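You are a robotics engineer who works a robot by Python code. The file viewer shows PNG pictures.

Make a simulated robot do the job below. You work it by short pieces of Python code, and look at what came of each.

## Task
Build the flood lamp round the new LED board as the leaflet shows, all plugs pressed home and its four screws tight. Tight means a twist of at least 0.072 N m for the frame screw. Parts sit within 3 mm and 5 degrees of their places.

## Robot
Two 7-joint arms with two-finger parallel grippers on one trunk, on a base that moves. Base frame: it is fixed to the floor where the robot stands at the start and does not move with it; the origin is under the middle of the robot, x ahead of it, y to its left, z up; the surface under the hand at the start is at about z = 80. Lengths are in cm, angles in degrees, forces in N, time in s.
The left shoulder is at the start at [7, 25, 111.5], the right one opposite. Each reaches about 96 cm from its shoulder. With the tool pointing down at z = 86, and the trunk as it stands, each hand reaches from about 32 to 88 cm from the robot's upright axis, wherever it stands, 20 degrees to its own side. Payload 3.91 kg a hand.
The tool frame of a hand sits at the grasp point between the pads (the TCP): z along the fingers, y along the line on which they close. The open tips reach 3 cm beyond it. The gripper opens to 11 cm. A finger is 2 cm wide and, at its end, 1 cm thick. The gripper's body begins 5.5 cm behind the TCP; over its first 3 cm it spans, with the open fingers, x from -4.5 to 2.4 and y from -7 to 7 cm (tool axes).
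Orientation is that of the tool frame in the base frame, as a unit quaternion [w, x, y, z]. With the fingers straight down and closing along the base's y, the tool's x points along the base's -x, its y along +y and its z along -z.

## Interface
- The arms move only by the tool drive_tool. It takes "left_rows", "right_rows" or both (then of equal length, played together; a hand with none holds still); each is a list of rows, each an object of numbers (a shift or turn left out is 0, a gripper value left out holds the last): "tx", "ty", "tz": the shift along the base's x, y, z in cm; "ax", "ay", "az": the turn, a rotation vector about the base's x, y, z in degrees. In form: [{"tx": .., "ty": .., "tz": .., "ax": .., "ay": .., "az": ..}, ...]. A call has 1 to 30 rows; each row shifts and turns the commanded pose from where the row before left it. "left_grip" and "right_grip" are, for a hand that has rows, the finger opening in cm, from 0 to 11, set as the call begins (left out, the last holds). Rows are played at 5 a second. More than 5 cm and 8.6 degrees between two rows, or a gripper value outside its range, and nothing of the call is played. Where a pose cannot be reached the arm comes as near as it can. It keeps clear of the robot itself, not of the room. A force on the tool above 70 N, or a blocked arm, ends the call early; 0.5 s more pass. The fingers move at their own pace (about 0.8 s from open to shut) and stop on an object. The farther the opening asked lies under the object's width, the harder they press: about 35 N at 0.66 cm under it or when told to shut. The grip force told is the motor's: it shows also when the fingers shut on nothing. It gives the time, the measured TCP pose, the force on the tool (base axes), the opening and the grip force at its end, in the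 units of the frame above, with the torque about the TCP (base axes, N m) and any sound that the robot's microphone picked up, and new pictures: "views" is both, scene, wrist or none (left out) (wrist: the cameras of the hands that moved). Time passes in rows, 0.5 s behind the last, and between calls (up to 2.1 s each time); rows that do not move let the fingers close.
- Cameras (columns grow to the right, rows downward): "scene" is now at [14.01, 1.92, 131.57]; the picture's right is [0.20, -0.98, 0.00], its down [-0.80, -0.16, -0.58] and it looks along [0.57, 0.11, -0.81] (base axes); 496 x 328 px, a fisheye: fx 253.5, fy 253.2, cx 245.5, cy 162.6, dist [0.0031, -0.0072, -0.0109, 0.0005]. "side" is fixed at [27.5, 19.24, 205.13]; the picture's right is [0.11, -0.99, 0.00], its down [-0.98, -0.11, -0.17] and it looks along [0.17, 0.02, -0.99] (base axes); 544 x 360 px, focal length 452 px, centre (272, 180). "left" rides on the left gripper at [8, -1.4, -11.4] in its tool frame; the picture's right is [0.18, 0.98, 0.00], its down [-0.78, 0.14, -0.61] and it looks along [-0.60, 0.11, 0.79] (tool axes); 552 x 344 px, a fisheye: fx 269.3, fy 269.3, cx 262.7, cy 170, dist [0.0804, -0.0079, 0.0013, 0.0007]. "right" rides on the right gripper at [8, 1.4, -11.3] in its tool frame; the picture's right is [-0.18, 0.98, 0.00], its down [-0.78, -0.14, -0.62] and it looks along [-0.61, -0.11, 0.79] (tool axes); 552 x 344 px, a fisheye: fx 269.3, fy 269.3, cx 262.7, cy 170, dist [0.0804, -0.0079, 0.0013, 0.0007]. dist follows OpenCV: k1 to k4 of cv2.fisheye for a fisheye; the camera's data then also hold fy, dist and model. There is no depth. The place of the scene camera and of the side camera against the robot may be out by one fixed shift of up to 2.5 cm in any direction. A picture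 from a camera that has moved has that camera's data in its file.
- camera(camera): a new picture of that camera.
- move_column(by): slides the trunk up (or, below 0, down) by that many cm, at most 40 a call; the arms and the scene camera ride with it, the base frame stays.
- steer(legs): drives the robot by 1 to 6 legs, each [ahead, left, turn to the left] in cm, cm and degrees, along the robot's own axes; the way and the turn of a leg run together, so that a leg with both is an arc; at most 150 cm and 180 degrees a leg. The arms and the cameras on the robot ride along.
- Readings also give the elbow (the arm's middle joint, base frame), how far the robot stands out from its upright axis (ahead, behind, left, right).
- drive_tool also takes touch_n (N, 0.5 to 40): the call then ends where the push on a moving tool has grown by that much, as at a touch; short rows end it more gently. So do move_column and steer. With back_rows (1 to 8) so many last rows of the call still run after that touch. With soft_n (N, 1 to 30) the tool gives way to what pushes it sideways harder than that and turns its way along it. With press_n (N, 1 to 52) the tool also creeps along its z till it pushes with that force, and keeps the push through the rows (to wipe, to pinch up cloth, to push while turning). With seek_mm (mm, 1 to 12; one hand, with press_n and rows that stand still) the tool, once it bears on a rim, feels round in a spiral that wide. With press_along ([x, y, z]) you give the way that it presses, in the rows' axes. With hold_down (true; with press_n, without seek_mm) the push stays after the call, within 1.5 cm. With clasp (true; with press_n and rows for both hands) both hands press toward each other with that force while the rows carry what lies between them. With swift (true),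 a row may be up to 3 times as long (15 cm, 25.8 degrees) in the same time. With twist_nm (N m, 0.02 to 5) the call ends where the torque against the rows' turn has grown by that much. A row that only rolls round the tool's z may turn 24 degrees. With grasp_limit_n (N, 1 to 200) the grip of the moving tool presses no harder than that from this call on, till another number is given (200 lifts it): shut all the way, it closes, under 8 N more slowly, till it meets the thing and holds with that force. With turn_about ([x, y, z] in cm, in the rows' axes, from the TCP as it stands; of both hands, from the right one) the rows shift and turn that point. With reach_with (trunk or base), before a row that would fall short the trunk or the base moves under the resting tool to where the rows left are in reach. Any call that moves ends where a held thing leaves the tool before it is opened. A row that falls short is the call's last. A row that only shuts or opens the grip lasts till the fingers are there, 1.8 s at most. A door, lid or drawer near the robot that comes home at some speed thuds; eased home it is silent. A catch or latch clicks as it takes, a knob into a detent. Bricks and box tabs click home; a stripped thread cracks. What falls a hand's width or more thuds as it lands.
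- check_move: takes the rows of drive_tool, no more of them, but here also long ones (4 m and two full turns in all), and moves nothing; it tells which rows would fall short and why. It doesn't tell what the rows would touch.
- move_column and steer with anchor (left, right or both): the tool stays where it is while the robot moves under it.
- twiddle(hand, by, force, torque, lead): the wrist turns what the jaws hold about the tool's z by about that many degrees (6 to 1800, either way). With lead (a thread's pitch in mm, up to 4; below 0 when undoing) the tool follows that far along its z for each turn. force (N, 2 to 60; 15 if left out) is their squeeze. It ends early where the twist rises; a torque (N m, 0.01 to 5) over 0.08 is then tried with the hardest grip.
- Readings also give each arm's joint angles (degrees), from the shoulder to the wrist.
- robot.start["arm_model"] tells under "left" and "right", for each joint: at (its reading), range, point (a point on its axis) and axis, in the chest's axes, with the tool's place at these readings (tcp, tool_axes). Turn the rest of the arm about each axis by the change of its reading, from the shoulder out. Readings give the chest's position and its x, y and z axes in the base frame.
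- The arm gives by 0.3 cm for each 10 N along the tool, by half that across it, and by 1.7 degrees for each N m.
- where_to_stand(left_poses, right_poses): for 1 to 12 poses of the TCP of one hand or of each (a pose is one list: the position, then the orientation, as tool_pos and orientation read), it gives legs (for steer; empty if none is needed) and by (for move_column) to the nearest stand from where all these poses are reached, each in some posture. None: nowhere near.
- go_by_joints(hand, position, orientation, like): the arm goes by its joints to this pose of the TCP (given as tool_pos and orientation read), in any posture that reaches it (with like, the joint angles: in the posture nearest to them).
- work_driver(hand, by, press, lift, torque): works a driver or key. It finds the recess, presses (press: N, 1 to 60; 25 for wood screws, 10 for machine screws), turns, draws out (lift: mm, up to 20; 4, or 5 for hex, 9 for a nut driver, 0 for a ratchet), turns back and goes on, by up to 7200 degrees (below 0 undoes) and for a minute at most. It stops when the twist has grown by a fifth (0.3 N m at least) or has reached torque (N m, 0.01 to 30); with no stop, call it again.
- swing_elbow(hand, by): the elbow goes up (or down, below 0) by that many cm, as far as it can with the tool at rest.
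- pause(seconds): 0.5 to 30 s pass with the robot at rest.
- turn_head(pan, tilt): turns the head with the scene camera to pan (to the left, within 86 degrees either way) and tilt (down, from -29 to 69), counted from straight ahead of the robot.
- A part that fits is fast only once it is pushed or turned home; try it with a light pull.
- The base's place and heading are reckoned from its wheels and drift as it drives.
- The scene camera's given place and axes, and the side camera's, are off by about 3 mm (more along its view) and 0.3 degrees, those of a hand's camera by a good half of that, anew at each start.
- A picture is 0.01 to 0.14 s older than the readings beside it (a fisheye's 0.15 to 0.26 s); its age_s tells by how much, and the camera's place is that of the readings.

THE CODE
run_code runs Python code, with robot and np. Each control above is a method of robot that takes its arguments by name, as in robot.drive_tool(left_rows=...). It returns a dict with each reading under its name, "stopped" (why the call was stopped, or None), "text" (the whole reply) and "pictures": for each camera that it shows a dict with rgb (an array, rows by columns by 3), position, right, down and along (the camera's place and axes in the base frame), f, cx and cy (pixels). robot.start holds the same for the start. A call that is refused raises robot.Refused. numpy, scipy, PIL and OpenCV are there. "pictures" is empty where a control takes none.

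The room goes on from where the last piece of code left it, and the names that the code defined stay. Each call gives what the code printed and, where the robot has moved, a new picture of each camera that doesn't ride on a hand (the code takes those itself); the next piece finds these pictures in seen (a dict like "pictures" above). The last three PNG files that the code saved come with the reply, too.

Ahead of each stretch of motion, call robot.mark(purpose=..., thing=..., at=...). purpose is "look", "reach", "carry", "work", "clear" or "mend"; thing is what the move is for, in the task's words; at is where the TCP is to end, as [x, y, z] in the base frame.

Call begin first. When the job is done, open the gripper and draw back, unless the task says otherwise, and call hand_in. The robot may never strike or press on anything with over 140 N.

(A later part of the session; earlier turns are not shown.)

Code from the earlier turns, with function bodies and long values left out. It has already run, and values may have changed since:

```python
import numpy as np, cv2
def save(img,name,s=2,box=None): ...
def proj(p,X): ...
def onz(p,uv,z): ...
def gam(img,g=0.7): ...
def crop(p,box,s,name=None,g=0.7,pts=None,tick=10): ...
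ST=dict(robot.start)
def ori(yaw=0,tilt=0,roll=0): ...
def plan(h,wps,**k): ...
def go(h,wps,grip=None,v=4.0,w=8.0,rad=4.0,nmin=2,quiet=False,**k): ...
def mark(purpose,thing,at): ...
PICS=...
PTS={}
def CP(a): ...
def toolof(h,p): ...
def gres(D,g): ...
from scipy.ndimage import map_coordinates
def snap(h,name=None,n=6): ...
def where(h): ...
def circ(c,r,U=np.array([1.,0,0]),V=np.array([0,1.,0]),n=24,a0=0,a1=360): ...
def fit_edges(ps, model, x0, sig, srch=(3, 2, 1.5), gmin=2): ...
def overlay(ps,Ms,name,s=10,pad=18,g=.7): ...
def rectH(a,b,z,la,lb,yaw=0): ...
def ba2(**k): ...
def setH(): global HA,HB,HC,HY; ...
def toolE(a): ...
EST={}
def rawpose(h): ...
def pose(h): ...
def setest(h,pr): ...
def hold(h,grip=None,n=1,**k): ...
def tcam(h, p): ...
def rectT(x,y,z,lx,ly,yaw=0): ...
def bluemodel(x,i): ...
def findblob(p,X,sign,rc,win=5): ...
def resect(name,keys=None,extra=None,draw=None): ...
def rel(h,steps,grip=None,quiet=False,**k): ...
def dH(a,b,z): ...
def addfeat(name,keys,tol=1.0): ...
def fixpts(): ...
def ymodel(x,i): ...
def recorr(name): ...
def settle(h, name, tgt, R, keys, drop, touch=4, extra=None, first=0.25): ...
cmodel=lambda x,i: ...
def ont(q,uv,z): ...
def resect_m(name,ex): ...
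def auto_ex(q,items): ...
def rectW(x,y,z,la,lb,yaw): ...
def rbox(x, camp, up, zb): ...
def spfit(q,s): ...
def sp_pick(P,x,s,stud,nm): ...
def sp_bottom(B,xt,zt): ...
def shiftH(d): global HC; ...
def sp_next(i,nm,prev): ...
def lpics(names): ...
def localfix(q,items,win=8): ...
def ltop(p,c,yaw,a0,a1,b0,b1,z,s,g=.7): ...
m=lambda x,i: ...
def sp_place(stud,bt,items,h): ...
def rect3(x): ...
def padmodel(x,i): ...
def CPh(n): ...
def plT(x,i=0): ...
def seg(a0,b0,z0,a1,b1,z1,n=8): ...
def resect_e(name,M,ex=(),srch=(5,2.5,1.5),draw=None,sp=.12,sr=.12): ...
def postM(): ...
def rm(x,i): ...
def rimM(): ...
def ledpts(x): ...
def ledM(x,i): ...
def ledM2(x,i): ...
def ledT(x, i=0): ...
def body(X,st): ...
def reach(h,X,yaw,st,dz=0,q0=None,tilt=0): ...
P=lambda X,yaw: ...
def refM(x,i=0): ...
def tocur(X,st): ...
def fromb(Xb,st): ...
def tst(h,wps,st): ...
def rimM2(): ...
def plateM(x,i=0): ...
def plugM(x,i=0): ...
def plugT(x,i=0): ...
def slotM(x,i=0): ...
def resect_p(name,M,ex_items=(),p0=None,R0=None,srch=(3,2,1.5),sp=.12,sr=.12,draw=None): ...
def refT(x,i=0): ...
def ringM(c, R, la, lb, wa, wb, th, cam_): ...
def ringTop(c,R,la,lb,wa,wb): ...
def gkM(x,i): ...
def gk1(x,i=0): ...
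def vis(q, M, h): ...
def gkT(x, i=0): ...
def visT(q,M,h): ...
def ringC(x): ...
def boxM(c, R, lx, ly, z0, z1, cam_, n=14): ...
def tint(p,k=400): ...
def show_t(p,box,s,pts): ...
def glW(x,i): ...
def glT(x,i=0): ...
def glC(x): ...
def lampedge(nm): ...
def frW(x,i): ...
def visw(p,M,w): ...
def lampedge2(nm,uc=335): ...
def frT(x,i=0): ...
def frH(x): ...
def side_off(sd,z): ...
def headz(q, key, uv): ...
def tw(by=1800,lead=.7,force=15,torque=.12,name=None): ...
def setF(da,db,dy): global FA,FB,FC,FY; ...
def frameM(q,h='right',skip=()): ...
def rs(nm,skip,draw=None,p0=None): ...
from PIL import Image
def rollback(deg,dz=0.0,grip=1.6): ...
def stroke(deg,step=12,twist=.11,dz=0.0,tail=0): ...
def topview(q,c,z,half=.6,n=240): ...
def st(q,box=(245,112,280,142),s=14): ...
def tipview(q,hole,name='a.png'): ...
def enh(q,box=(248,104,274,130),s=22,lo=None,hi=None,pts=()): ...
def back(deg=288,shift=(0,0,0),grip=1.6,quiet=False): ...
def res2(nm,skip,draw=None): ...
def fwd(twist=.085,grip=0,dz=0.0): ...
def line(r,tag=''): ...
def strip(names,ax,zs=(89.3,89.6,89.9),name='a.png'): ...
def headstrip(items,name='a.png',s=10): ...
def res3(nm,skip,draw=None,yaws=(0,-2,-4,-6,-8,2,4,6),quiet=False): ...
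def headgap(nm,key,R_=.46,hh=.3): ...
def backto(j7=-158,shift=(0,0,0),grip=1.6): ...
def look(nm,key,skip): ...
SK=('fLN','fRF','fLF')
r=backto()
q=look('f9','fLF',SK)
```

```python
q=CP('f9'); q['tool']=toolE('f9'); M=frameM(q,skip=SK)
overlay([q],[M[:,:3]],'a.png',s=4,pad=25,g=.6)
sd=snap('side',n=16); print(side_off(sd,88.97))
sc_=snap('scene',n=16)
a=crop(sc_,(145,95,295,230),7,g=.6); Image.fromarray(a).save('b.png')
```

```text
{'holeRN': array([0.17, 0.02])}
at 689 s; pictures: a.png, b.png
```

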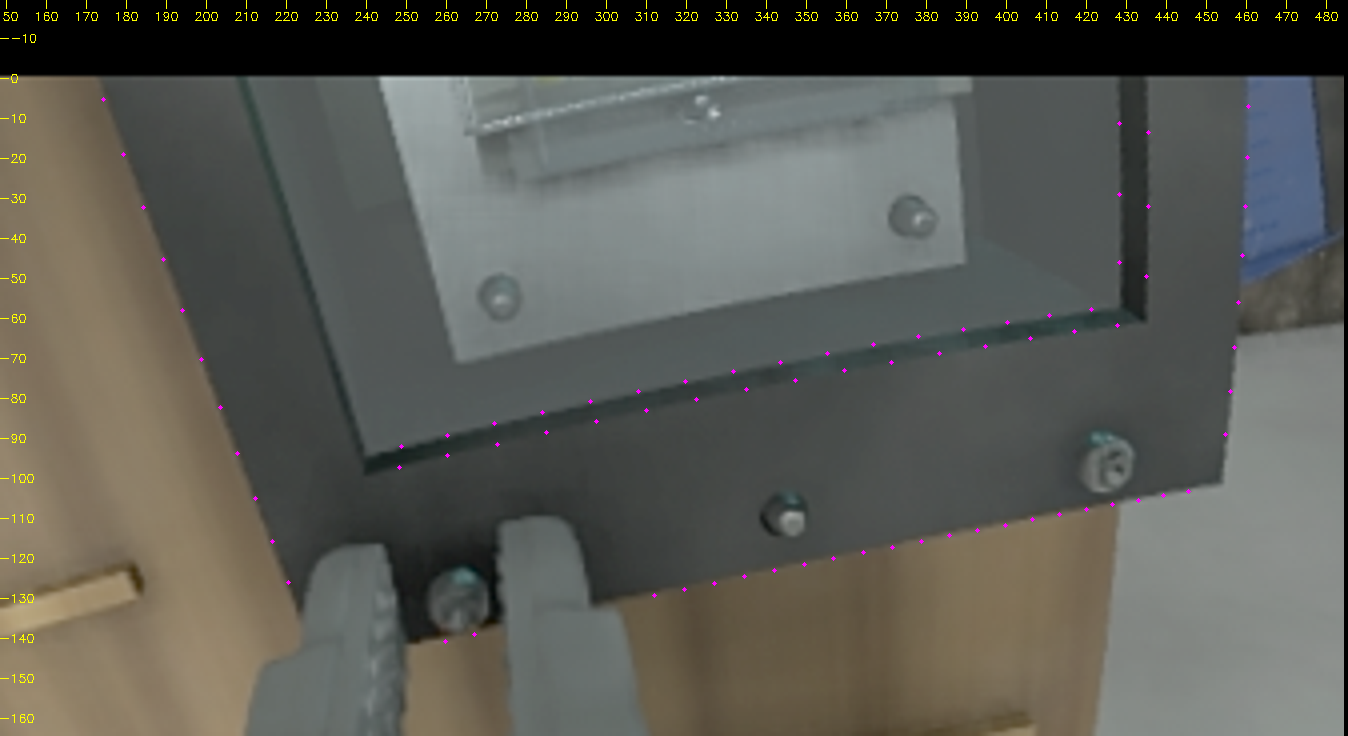

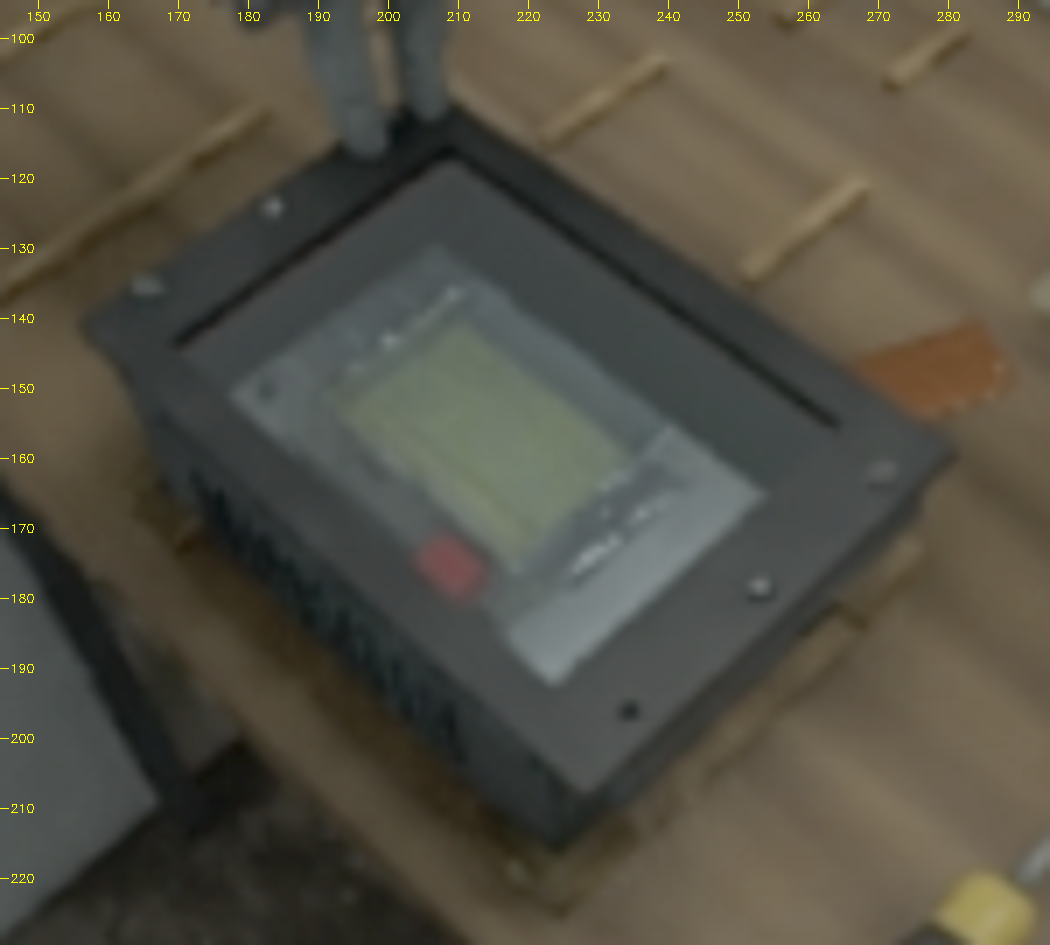

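```python
def fwd(twist=.2,grip=0,dz=0.0,dxy=(0,0),deg=308):
    n=int(np.ceil((deg-44)/22)); st=[10,18]+[(deg-44)/n]*n+[16]
    rows=[(dxy[0],dxy[1],dz)]+[(0,0,0)]+[(0,0,0,0,0,-a) for a in st]
    return rel('right',rows,grip=grip,twist_nm=twist,quiet=True)
names=['f9']
for i in range(4):
    r=fwd(twist=.16,grip=0,dz=(-.12,-.06,0,0)[i],dxy=((-.04,0) if i==0 else (0,0))); line(r,'fwd')
    if r['stopped']: break
    r=backto(); line(r,'back'); nm='g%d'%i; look(nm,'fLF',SK); names.append(nm)
headstrip([(n,'fLF') for n in names],s=8)
```

```text
fwd t 692.6 [43.78, 44.56, 92.1] yaw 131.23 F [2.7, 3.5, 1.5] M [0.12, -0.05, 0.0] w 0.79 J7 150.1 elb 115.37 None None
back t 696.4 [43.63, 44.51, 91.99] yaw 79.61 F [-0.3, 0.1, 0.5] M [0.01, -0.02, -0.03] w 1.58 J7 -157.8 elb 112.22 None None
g0 ok 77 / 81 x [-0.05  0.08  0.05  1.72 -0.08 -1.17] tool [43.52 44.65 92.16] [78.43  1.4   0.54]
   gap [0.771 0.36  0.02 ]
fwd t 700.9 [43.72, 44.48, 91.87] yaw 131.33 F [1.7, 2.9, 0.4] M [0.07, 0.04, 0.01] w 0.78 J7 150.4 elb 114.51 None None
back t 704.7 [43.71, 44.5, 91.95] yaw 79.86 F [0.3, -0.4, 0.1] M [0.0, 0.0, -0.02] w 1.58 J7 -158.1 elb 111.89 None None
g1 ok 77 / 80 x [-0.27  0.04  0.15  1.12 -0.08 -0.39] tool [43.48 44.7  92.06] [79.49  1.06  0.35]
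   gap [0.799 0.3   0.02 ]
fwd t 708.8 [43.81, 44.73, 91.82] yaw 131.59 F [2.3, 2.9, 0.6] M [0.07, -0.07, -0.01] w 0.81 J7 150.0 elb 114.79 None None
back t 712.8 [43.69, 44.58, 92.13] yaw 80.43 F [-0.7, -0.1, -0.1] M [0.02, 0.03, 0.0] w 1.57 J7 -158.4 elb 111.89 None None
g2 ok 76 / 80 x [-0.27 -0.01 -0.05  1.62 -0.3  -1.47] tool [43.38 44.69 92.16] [78.91  1.44  0.11]
   gap [0.835 0.25  0.02 ]
fwd t 716.8 [43.77, 44.55, 92.01] yaw 131.84 F [1.2, 2.8, 0.2] M [0.09, -0.04, 0.04] w 0.79 J7 149.5 elb 115.09 None None
back t 721.0 [43.63, 44.49, 91.96] yaw 79.54 F [0.6, -0.7, 0.4] M [0.0, 0.01, 0.0] w 1.6 J7 -157.7 elb 112.12 None None
g3 ok 77 / 80 x [-0.03  0.22  0.03  1.47 -0.11 -1.75] tool [43.49 44.72 92.12] [77.86  1.3   0.57]
   gap [0.825 0.21  0.04 ]
at 721 s; pictures: scene, side, a.png
```

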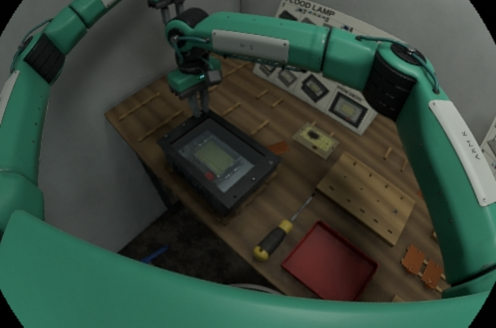

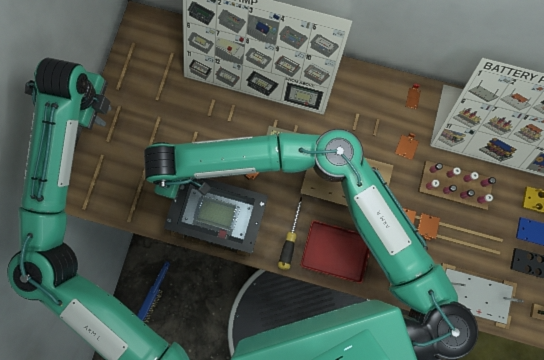

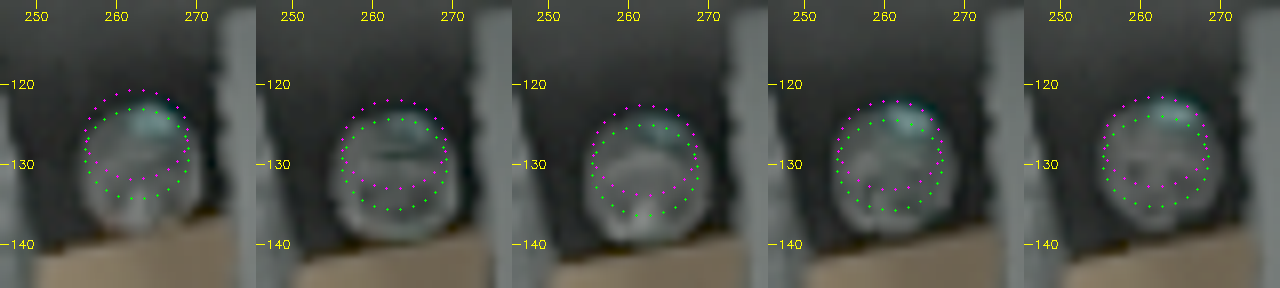

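```python
for i in range(4,6):
    r=fwd(twist=.16,grip=0,dxy=((.03,.06) if i==4 else (0,0))); line(r,'fwd')
    if r['stopped']: break
    r=backto(); line(r,'back'); nm='g%d'%i; look(nm,'fLF',SK); names.append(nm)
def raws(names,name='a.png',box=(251,117,275,141),s=13):
    ims=[]
    for n in names:
        im=PICS[n][0]['rgb'].astype(np.float32)[box[1]:box[3],box[0]:box[2]]
        g=im[8:18,7:17].mean(2); lo,hi=g.mean()-22,g.mean()+22
        im=np.clip((im-lo)/(hi-lo)*255,0,255).astype(np.uint8)
        ims.append(np.array(Image.fromarray(im).resize((im.shape[1]*s,im.shape[0]*s),Image.BICUBIC)))
    Image.fromarray(np.hstack(ims)).save(name)
raws(names[-4:])
```

```text
fwd t 725.4 [43.73, 44.53, 91.85] yaw 131.59 F [1.0, 2.5, 1.1] M [0.08, -0.05, 0.02] w 0.73 J7 149.8 elb 115.02 None None
back t 729.0 [43.78, 44.67, 91.81] yaw 79.45 F [0.3, 0.0, -0.8] M [0.0, 0.01, -0.02] w 1.64 J7 -157.8 elb 112.02 None None
g4 ok 75 / 79 x [-0.15  0.1   0.15  1.66 -0.16 -0.85] tool [43.51 44.73 92.13] [78.64  1.2   0.46]
   gap [0.799 0.18  0.02 ]
fwd t 735.4 [43.79, 44.57, 91.87] yaw 131.33 F [1.2, 3.3, 1.0] M [0.11, -0.11, 0.05] w 0.76 J7 149.9 elb 115.1 None None
back t 739.1 [43.66, 44.69, 92.01] yaw 79.61 F [-1.1, -0.3, -0.5] M [0.0, 0.03, -0.02] w 1.58 J7 -157.7 elb 112.2 None None
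g5 ok 78 / 79 x [-0.13  0.07  0.1   1.59 -0.18  0.08] tool [43.5  44.72 92.15] [79.6   1.32  0.11]
   gap [0.816 0.11  0.04 ]
at 739 s; pictures: scene, side, a.png
```

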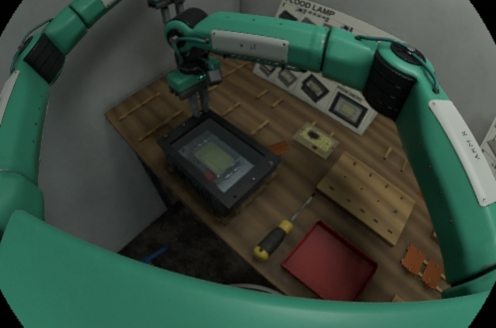

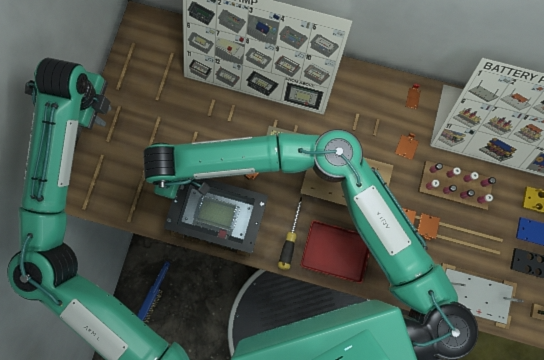

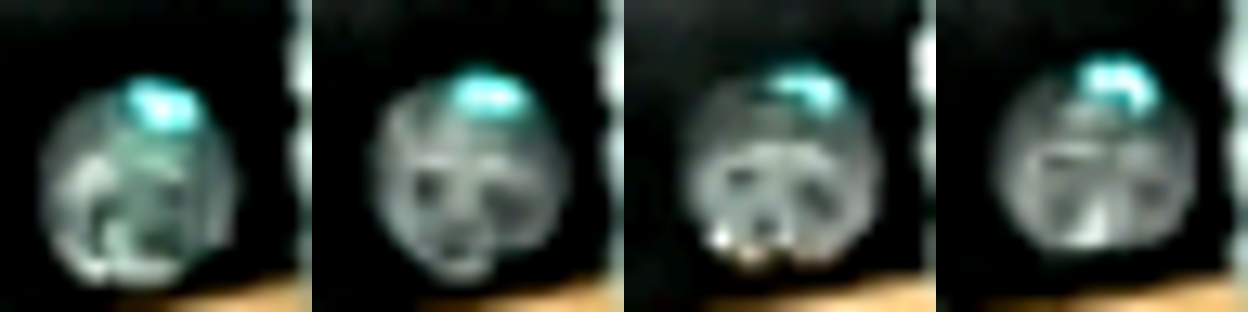

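```python
def cycle(nm,key,skip,twist=.16,**k):
    r=fwd(twist=twist,grip=0,**k); line(r,'fwd')
    if r['stopped']: return r
    r=backto(); line(r,'back'); look(nm,key,skip); names.append(nm); raws(names[-4:]); return r
r=cycle('g6','fLF',SK)
```

```text
fwd t 745.0 [43.83, 44.65, 91.92] yaw 131.48 F [1.8, 2.3, 1.3] M [0.09, -0.04, 0.08] w 0.76 J7 150.0 elb 114.87 None None
back t 748.8 [43.77, 44.5, 91.94] yaw 79.45 F [-0.5, -0.6, -0.5] M [-0.02, 0.02, 0.01] w 1.64 J7 -157.8 elb 112.23 None None
g6 ok 68 / 78 x [-0.02 -0.18  0.6   0.1   0.01 -1.96] tool [43.79 44.59 92.57] [77.46 -0.08  0.09]
   gap [ 0.738  0.41  -0.3  ]
at 749 s; pictures: scene, side, a.png
```

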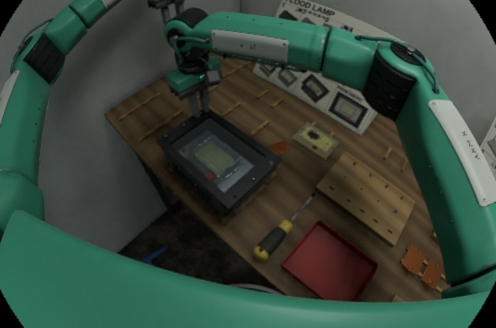

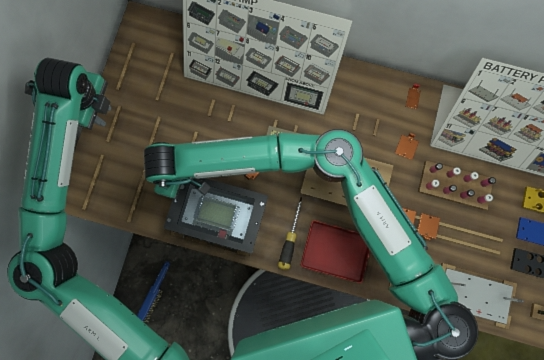

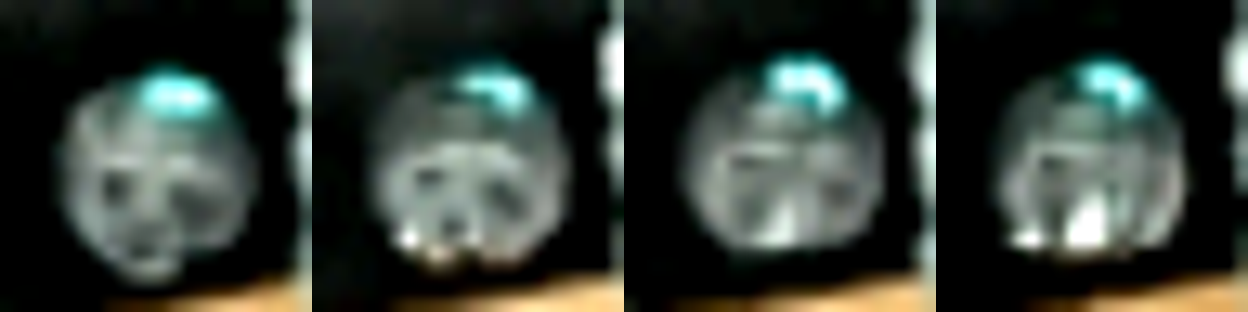

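```python
r=tw(by=90,lead=.7,force=35,torque=.10)
```

```text
clock: 762.4 | right_tool_pos: [43.7, 44.81, 91.91] | right_wrist_force: [0.0, 0.5, -0.8] | right_mean force: [-0.13, -0.11, 0.27] | right_moment: [-0.02, 0.04, -0.01] | right_grip_width: 1.43 | right_grasp_force: 0.0 | right_joint angles: [92.6, -11.5, -93.2, 67.3, -86.2, 87.4, -64.7] | right_elbow: [48.88, 7.61, 112.8] | fingers rolled: 90.0 | strokes: 3 | stopped: None [-13.78  -0.23  -0.03]
at 762 s; pictures: scene, side
```

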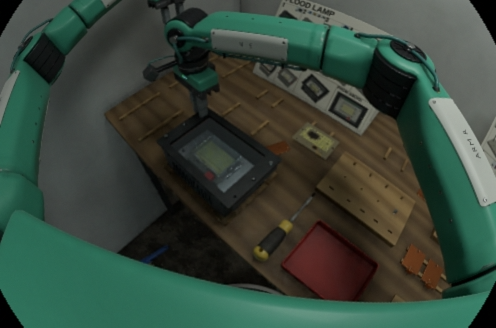

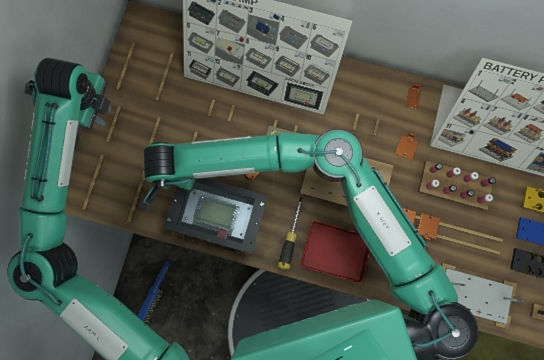

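```python
EST.pop('right',None)
p,R=pose('right'); R1=ori(-9)
sc=np.array([49.55,-6.5]); tgt=np.r_[sc,87.9]
mark('reach','fourth frame screw on the tray',np.r_[sc,85.25])
d=tgt-p; d[2]=0
wps=[(p+[0,0,3.2],R),(p+d*.35+[0,0,4],R1),(p+d*.7+[0,0,3],R1),(tgt+[0,0,2.0],R1),(tgt,R1)]
rows=plan('right',wps,v=4.0,w=8.2,rad=3.0,nmin=2); c=robot.check_move(right_rows=rows)['text']; print(len(rows),c); assert 'every row' in c
r=go('right',wps,grip=2.2,v=4.0,w=8.2,rad=3.0)
q=snap('right','h0',n=4); q=snap('right','h0',n=8)
uv=proj(q,np.r_[sc,82.66]); print(uv)
crop(q,(int(uv[0])-35,int(uv[1])-30,int(uv[0])+35,int(uv[1])+30),12,name='a.png',g=.6,pts=[uv])
save(gam(q['rgb'],.7),'b.png',s=2.2)
```

```text
16 every row is in reach
right [49.46, -6.71, 87.9] ypr [-9.4  -0.12  0.1 ] F [-0.3, 0.2, 0.6] M [-0.02, 0.02, -0.01] w 2.2 g 0.2 J [88.8, 68.3, -96.5, 134.3, -95.8, 84.7, -81.5] elb [46.54, -43.8, 110.72]
 t 766.6 stopped None ["right joints allow a turn about the tool's z of: [250.0, -90.0]"]
[265.85764771 112.58419053]
at 767 s; pictures: scene, side, a.png, b.png
```

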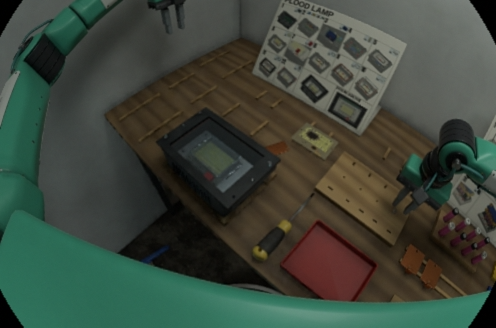

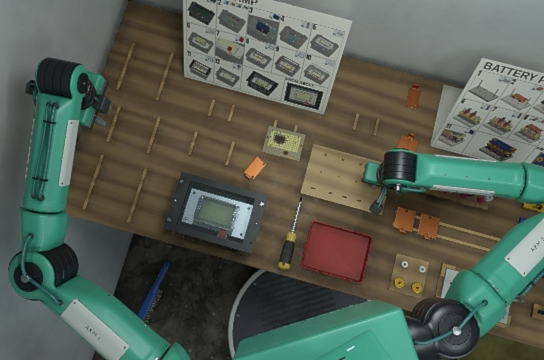

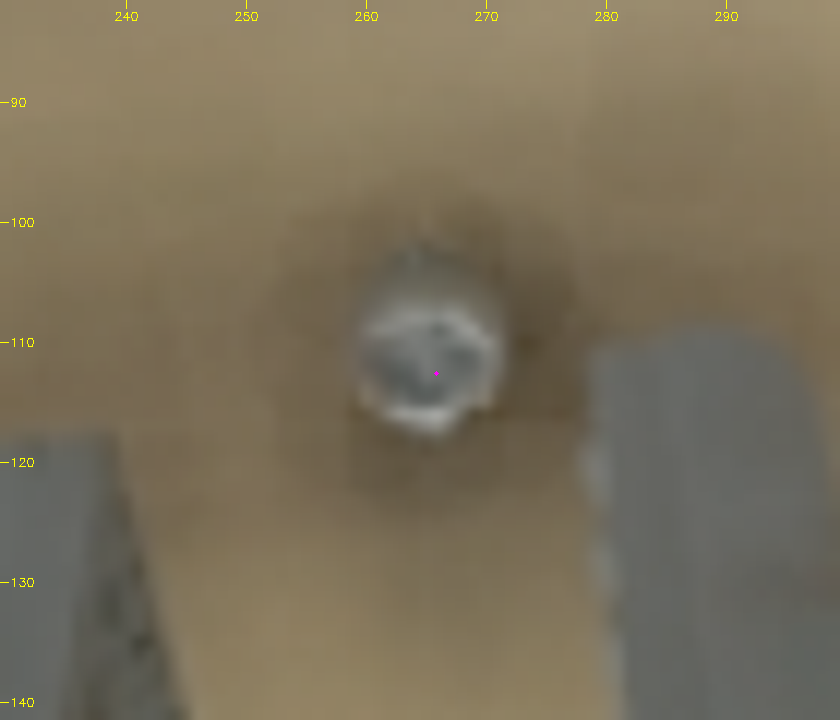

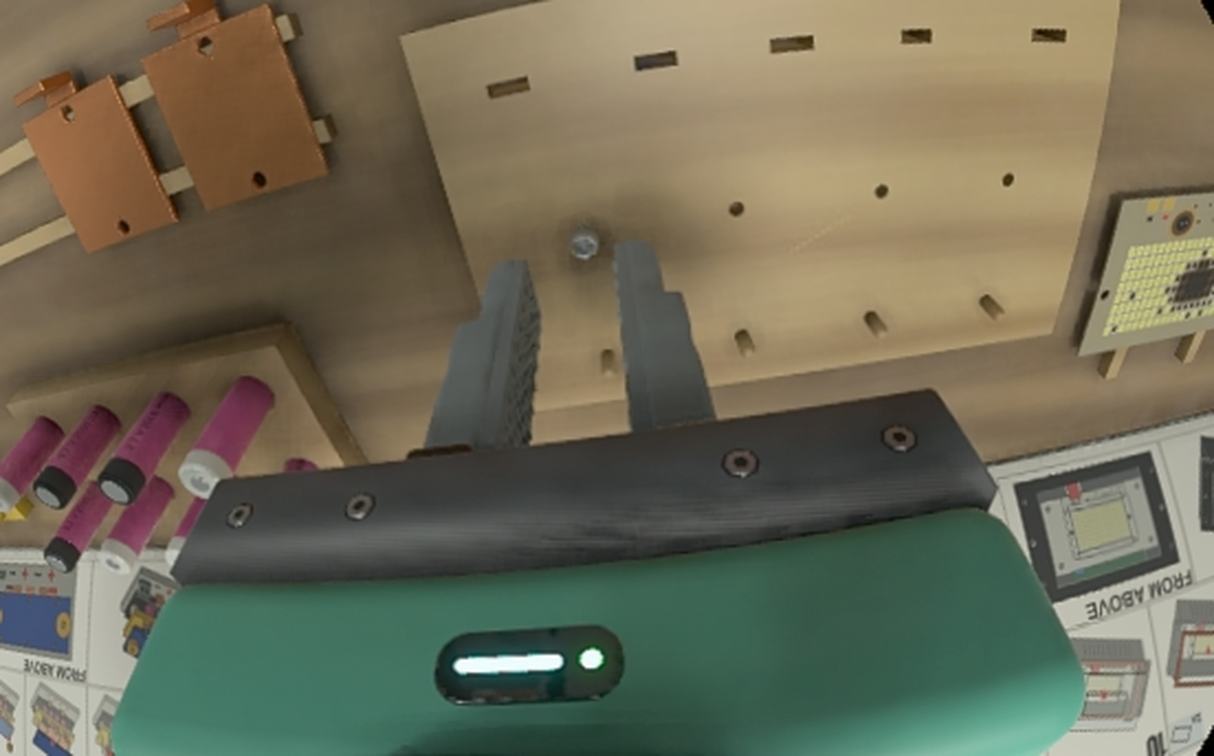

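```python
q=CP('h0'); c=onz(q,np.array([265.2,112.3]),82.66); print(c)
tgt=np.r_[c[:2],85.25]+R1.apply([-.1,.04,0])
r=go('right',[(tgt,R1)],v=1.0)
q=snap('right','h1',n=4); q=snap('right','h1',n=8)
crop(q,(235,103,290,150),14,name='a.png',g=.6,pts=[(261.4,131)])
```

```text
[49.51436082 -6.53554614 82.66      ]
right [49.73, -6.34, 85.15] ypr [-8.83 -0.11 -0.12] F [1.0, -0.4, -0.1] M [0.01, -0.01, 0.0] w 2.2 g 0.1 J [85.5, 67.3, -98.0, 132.8, -99.6, 82.3, -81.9] elb [46.86, -42.98, 109.69]
 t 767.9 stopped None ["right joints allow a turn about the tool's z of: [250.0, -90.0]"]
at 768 s; pictures: scene, side, a.png
```

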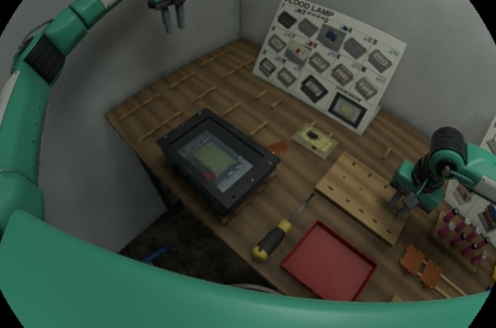

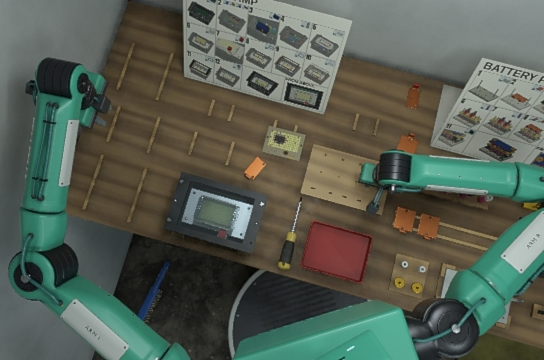

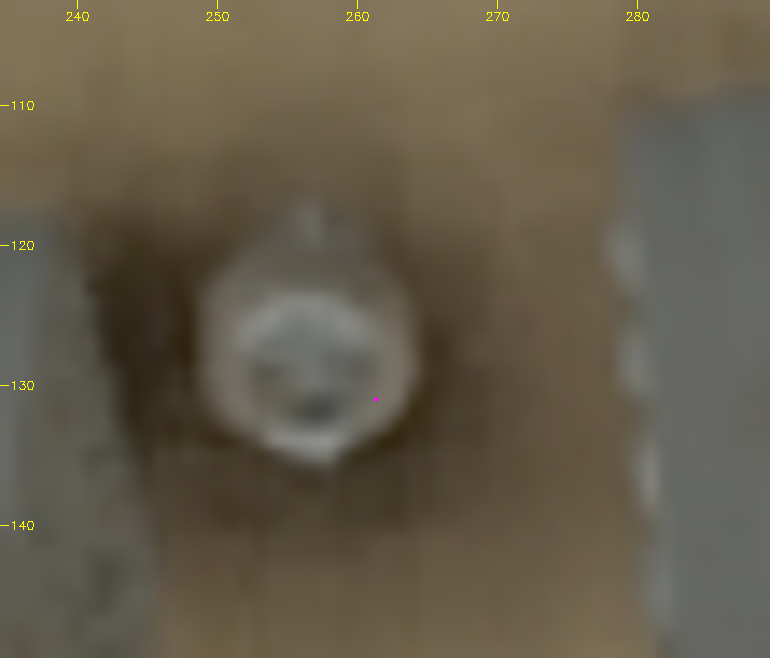

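```python
s=R1.apply([.1,-.24,0])
r=rel('right',[tuple(s)],quiet=True); line(r)
snap('right',n=2); qa=snap('right','h2',n=8)
r=hold('right',0.3,n=2); assert .7<r['right_grip_width']<.88
mark('carry','fourth frame screw to the near right hole',np.r_[PTS['fRN'][:2],92.5])
r=rel('right',[(0,0,.7),(0,0,1.3),(0,0,1.0)],quiet=True); line(r)
snap('right',n=2); q=snap('right','h3',n=10)
Image.fromarray(np.hstack([crop(CP(n),(248,110,276,146),14,g=.7,pts=[(261.4,131)]) for n in('h2','SC4','h3')])).save('a.png')
```

```text
t 768.4 [49.6, -6.67, 85.18] yaw -8.95 F [-1.4, 0.1, 1.1] M [-0.01, -0.01, 0.0] w 2.2 J7 -82.1 elb 109.57 None None
right [49.65, -6.69, 85.17] ypr [-8.83 -0.02  0.23] F [-0.4, -0.3, 0.0] M [-0.03, 0.03, 0.0] w 0.78 g 27.0 J [85.4, 68.0, -98.0, 133.4, -100.1, 81.9, -82.0] elb [46.43, -43.44, 109.68]
 t 769.3 stopped None ["right joints allow a turn about the tool's z of: [250.0, -90.0]"]
 t 770.4 [49.48, -6.5, 88.19] yaw -8.83 F [0.0, 0.5, 1.4] M [0.04, 0.01, -0.04] w 0.78 J7 -82.1 elb 110.47 None None
at 770 s; pictures: scene, side, a.png
```

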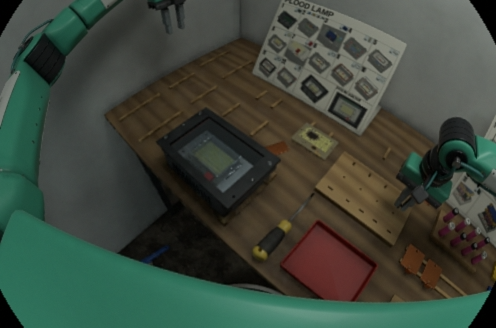

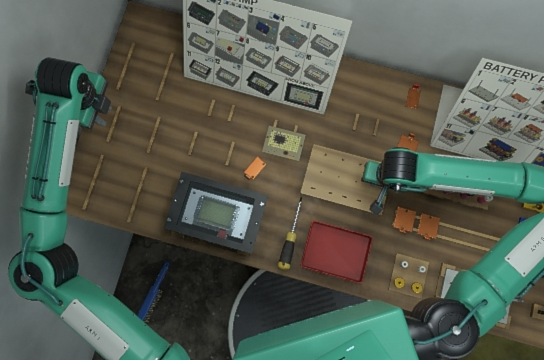

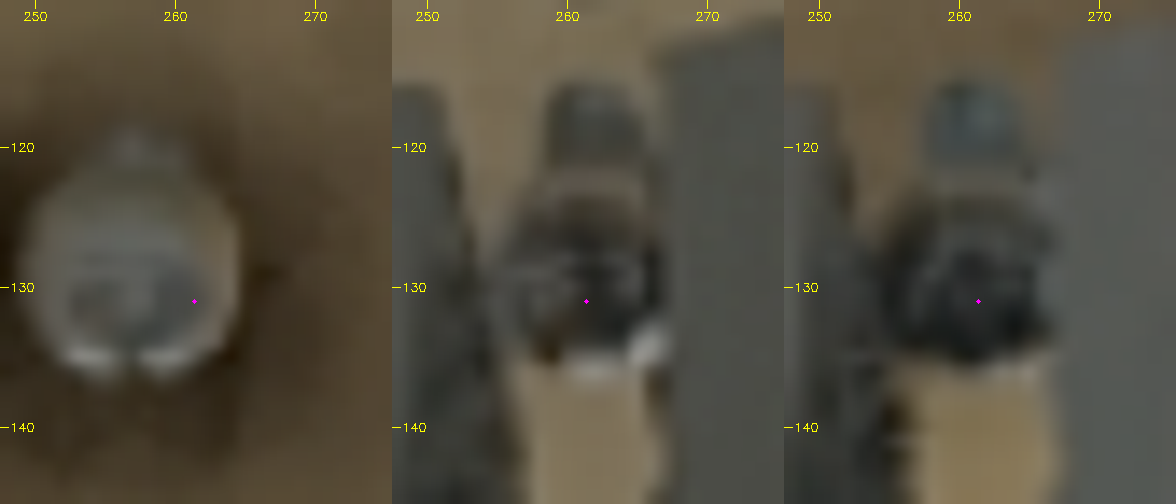

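```python
q=CP('h3'); q['tool']=toolof('right',PICS['h3'][0]); tq=tcam('right',q)
TIP=ont(tq,(260.9,117.9),4.47); print(TIP)
R2=ori(81); EST.pop('right',None)
p,R=pose('right')
hole=PTS['fRN'].copy(); print(hole)
tgt=np.r_[(hole-R2.apply(TIP))[:2]+[.05,-.08],94.45]
d=tgt-p; d[2]=0; u=d/np.linalg.norm(d); L=np.linalg.norm(d)
wps=[(p+u*8+[0,0,96-p[2]],ori(15)),(tgt-u*4+[0,0,2.0],ori(74)),(tgt,R2)]
rows=plan('right',wps,v=4.0,w=8.2,rad=3.0,nmin=2); print(len(rows))
c=robot.check_move(right_rows=rows+[dict(tz=-2.4),dict(az=-140),dict(az=-140)])['text']; print(c)
assert 'every row' in c
r=go('right',wps,v=4.0,w=8.2,rad=3.0)
snap('right',n=2); q=snap('right','h4',n=14)
save(gam(q['rgb'],.7),'b.png',s=2.2)
tip=tipview(q,hole)
```

```text
[-0.08299573 -0.12733506  4.47      ]
[30.00884728 24.90813129 88.97      ]
13
every row is in reach
right [30.07, 24.9, 94.32] ypr [81.08 -0.15 -0.17] F [-0.2, -0.2, 0.3] M [-0.01, 0.02, 0.02] w 0.78 g 27.3 J [94.3, 5.8, -89.6, 118.2, -86.1, 88.9, -125.7] elb [54.63, -2.75, 114.28]
 t 773.4 stopped None ["right joints allow a turn about the tool's z of: [300.0, -40.0]"]
tip [30.21 25.01 89.88] err [-0.2  -0.1  -0.91] [ 8.109e+01 -8.000e-02 -1.700e-01]
at 773 s; pictures: scene, side, b.png, a.png
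```

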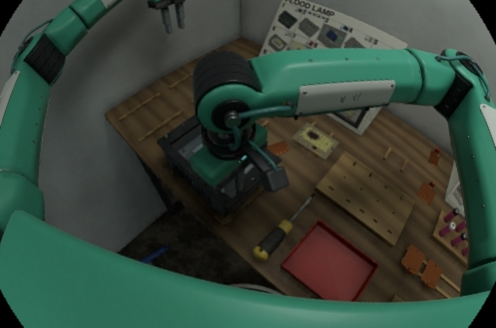

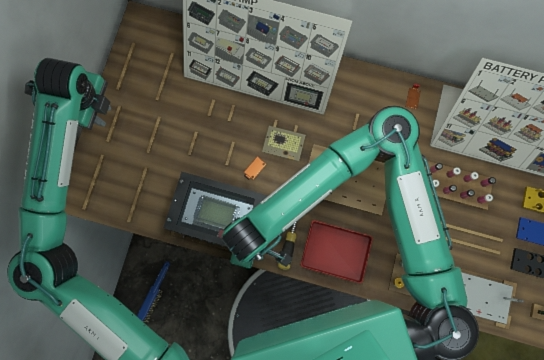

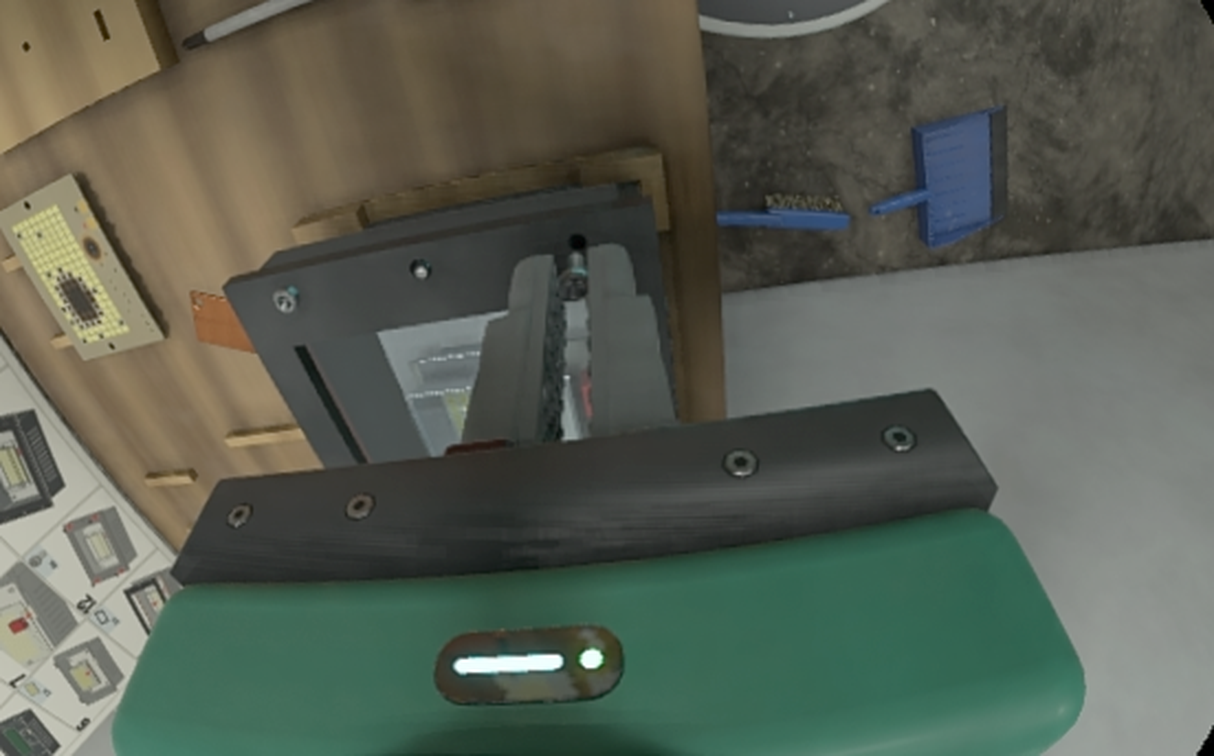

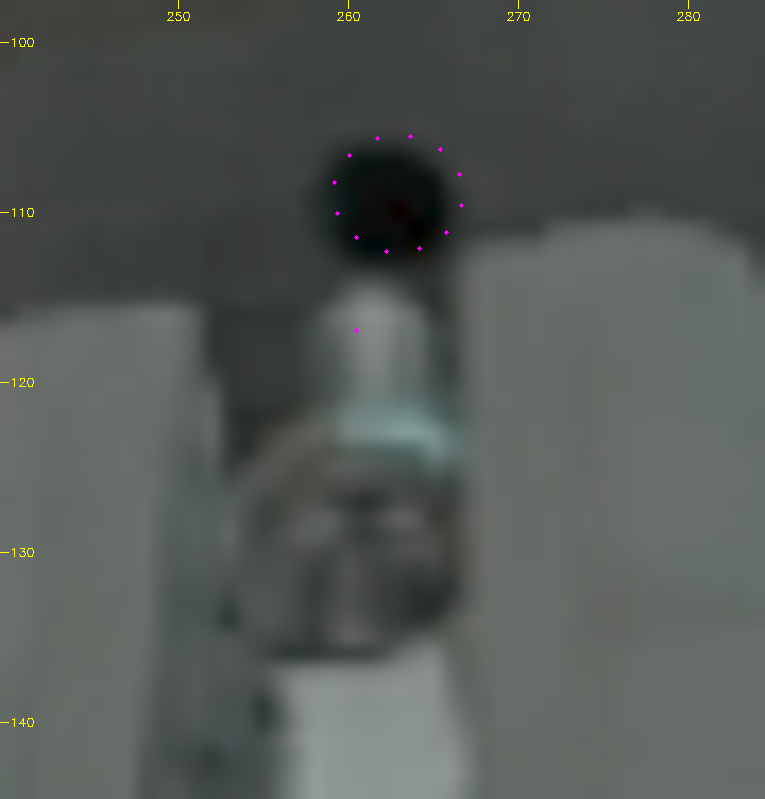

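```python
def tiperr(nm,huv,tuv,gap):
    q=CP(nm); q['tool']=toolof('right',PICS[nm][0]); tq=tcam('right',q)
    e=ont(tq,huv,4.47+gap)-ont(tq,tuv,4.47); return q['tool'][1].apply(e)
e=tiperr('h4',(262.1,109.4),(261.1,117.6),.9); print(e)
r=rel('right',[(e[0]*.5,e[1]*.5,-.4),(e[0]*.3,e[1]*.3,-.3),(0,0,0)],quiet=True); line(r)
snap('right',n=2); q=snap('right','h5',n=20)
Image.fromarray(np.hstack([enh(CP('h4')),enh(q)])).save('a.png')
crop(q,(240,98,285,145),14,name='b.png',g=.55)
```

```text
[-0.11472404 -0.14496678 -0.90024849]
 t 774.7 [29.86, 24.46, 93.61] yaw 80.92 F [-0.6, 0.2, -0.4] M [-0.02, 0.0, 0.0] w 0.78 J7 -125.2 elb 113.89 None None
at 775 s; pictures: scene, side, a.png, b.png
```

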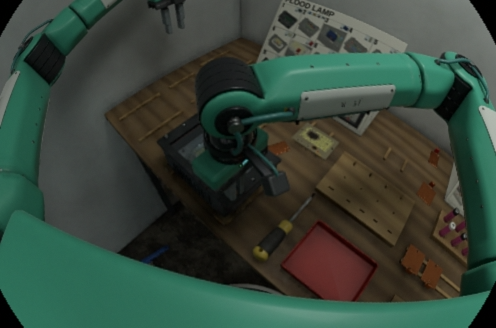

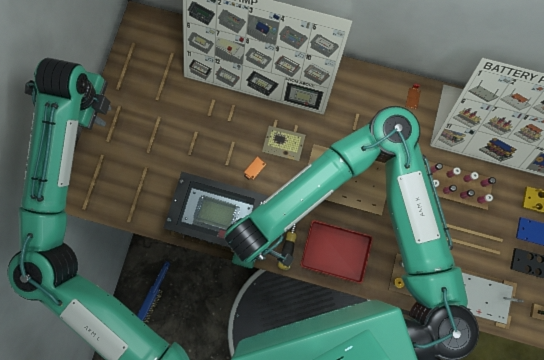

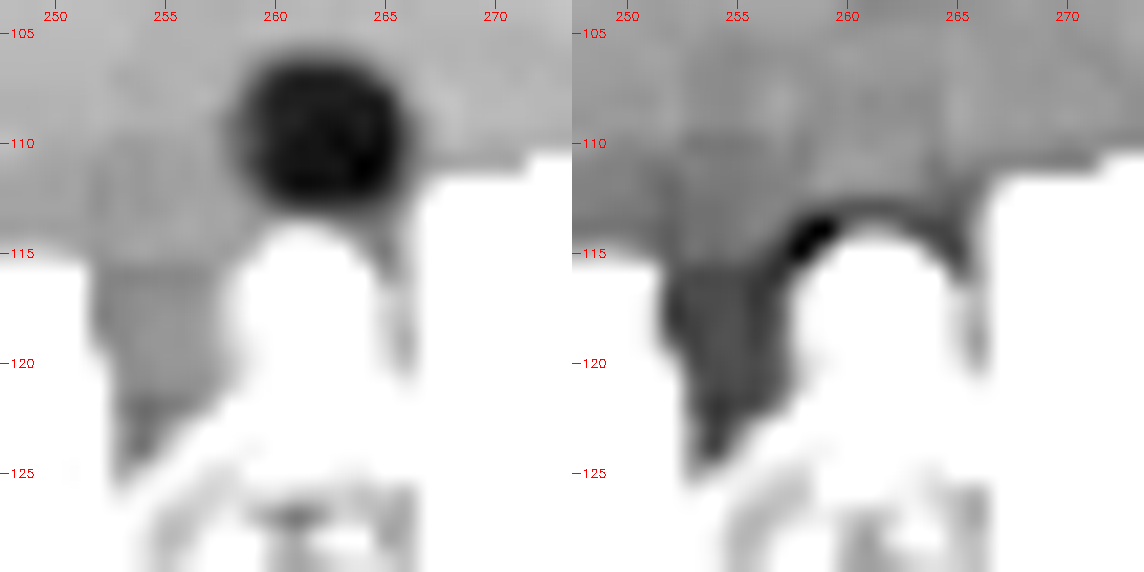

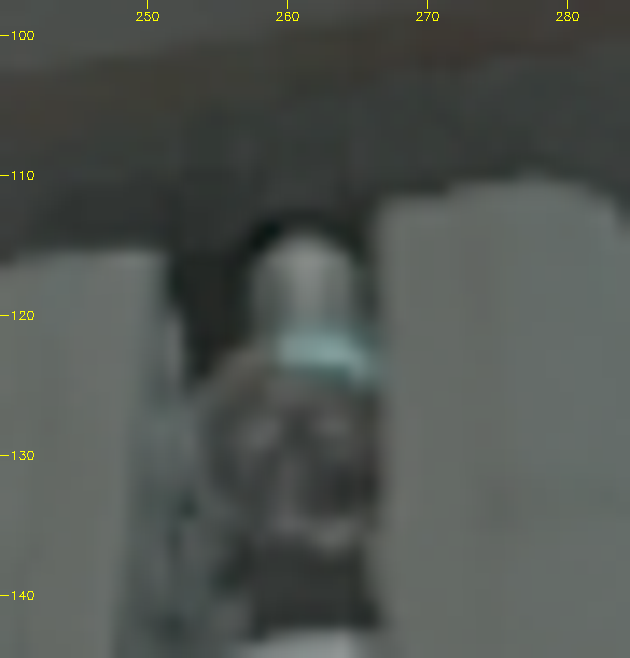

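```python
r=rel('right',[(0.02,0,-.15)]+[(0,0,-.18)]*7,touch_n=3.5,quiet=True); line(r)
if r['right_tool_pos'][2]<92.85:
    mark('work','fourth frame screw',np.r_[PTS['fRN'][:2],91.95])
    r=rel('right',[(0,0,0,0,0,-10)]+[(0,0,0,0,0,-16)]*16+[(0,0,0,0,0,-10)],press_n=4,quiet=True); line(r)
snap('right',n=2); q=snap('right','h6',n=12)
crop(q,(240,105,285,145),14,name='a.png',g=.55,pts=[(261.4,131)])
```

```text
t 776.3 [30.01, 24.48, 93.09] yaw 80.92 F [-0.2, 0.9, 0.2] M [-0.01, -0.03, -0.03] w 0.78 J7 -125.1 elb 113.39 stopped in row 5 (right hand): the force on the tool changed by as much as was asked; the commanded pose now lies on the row's line, as far along as the tool got None
at 776 s; pictures: scene, side, a.png
```

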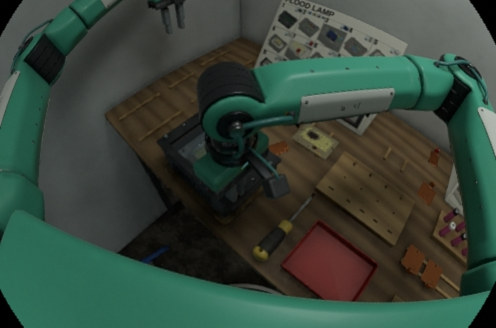

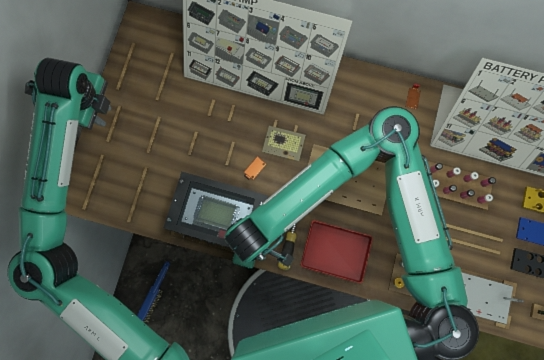

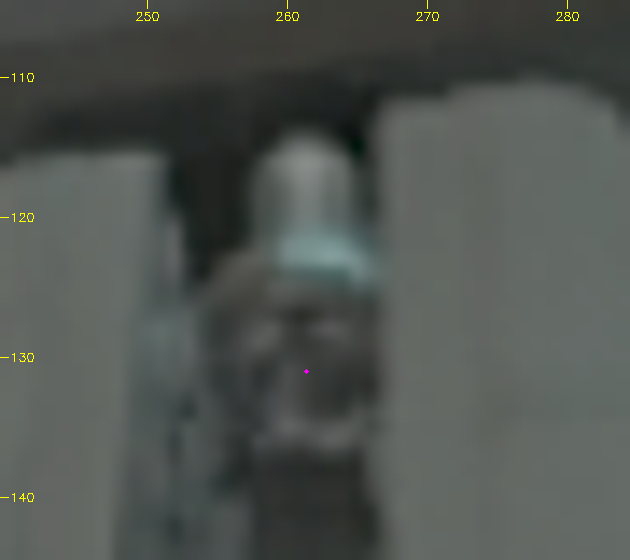

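```python
SK=('fLN','fRF','fLF','fRN')
for nm in('h4','h5','h6'):
    q=res3(nm,SK,draw='b.png' if nm=='h6' else None,yaws=(0,)); print(nm,proj(q,PTS['fRN']).round(2),[findblob(q,PTS['fpR'],1,.15,win=5),proj(q,PTS['fpR']).round(1)])
Image.fromarray(np.vstack([crop(CP(n),(170,88,310,135),8,g=.55,pts=list(proj(CP(n),circ(PTS['fRN'],.26,n=12)[:,:3]))) for n in('h4','h6')])).save('a.png')
```

```text
h4 ok 40 / 41 x [-0.15 -0.13  0.2  -0.   -0.1   0.76] tool [29.89 24.88 94.59] [81.86 -0.   -0.27]
h4 [261.55 109.84] [array([191.00141397, 123.26808023]), array([191. , 121.9])]
h5 ok 35 / 37 x [-0.14  0.15  0.01 -0.02  0.01  0.74] tool [29.8  24.8  93.77] [81.74  0.1  -0.18]
h5 [260.37 116.37] [array([187.83824484, 130.37592694]), array([187.6, 128.8])]
h6 ok 33 / 35 x [-0.04  0.12 -0.   -0.05  0.06  0.18] tool [29.89 24.79 93.11] [ 8.119e+01 -2.000e-02 -2.200e-01]
h6 [261.65 120.79] [array([187.20770907, 135.5941034 ]), array([186.9, 134. ])]
at 776 s; pictures: b.png, a.png
```

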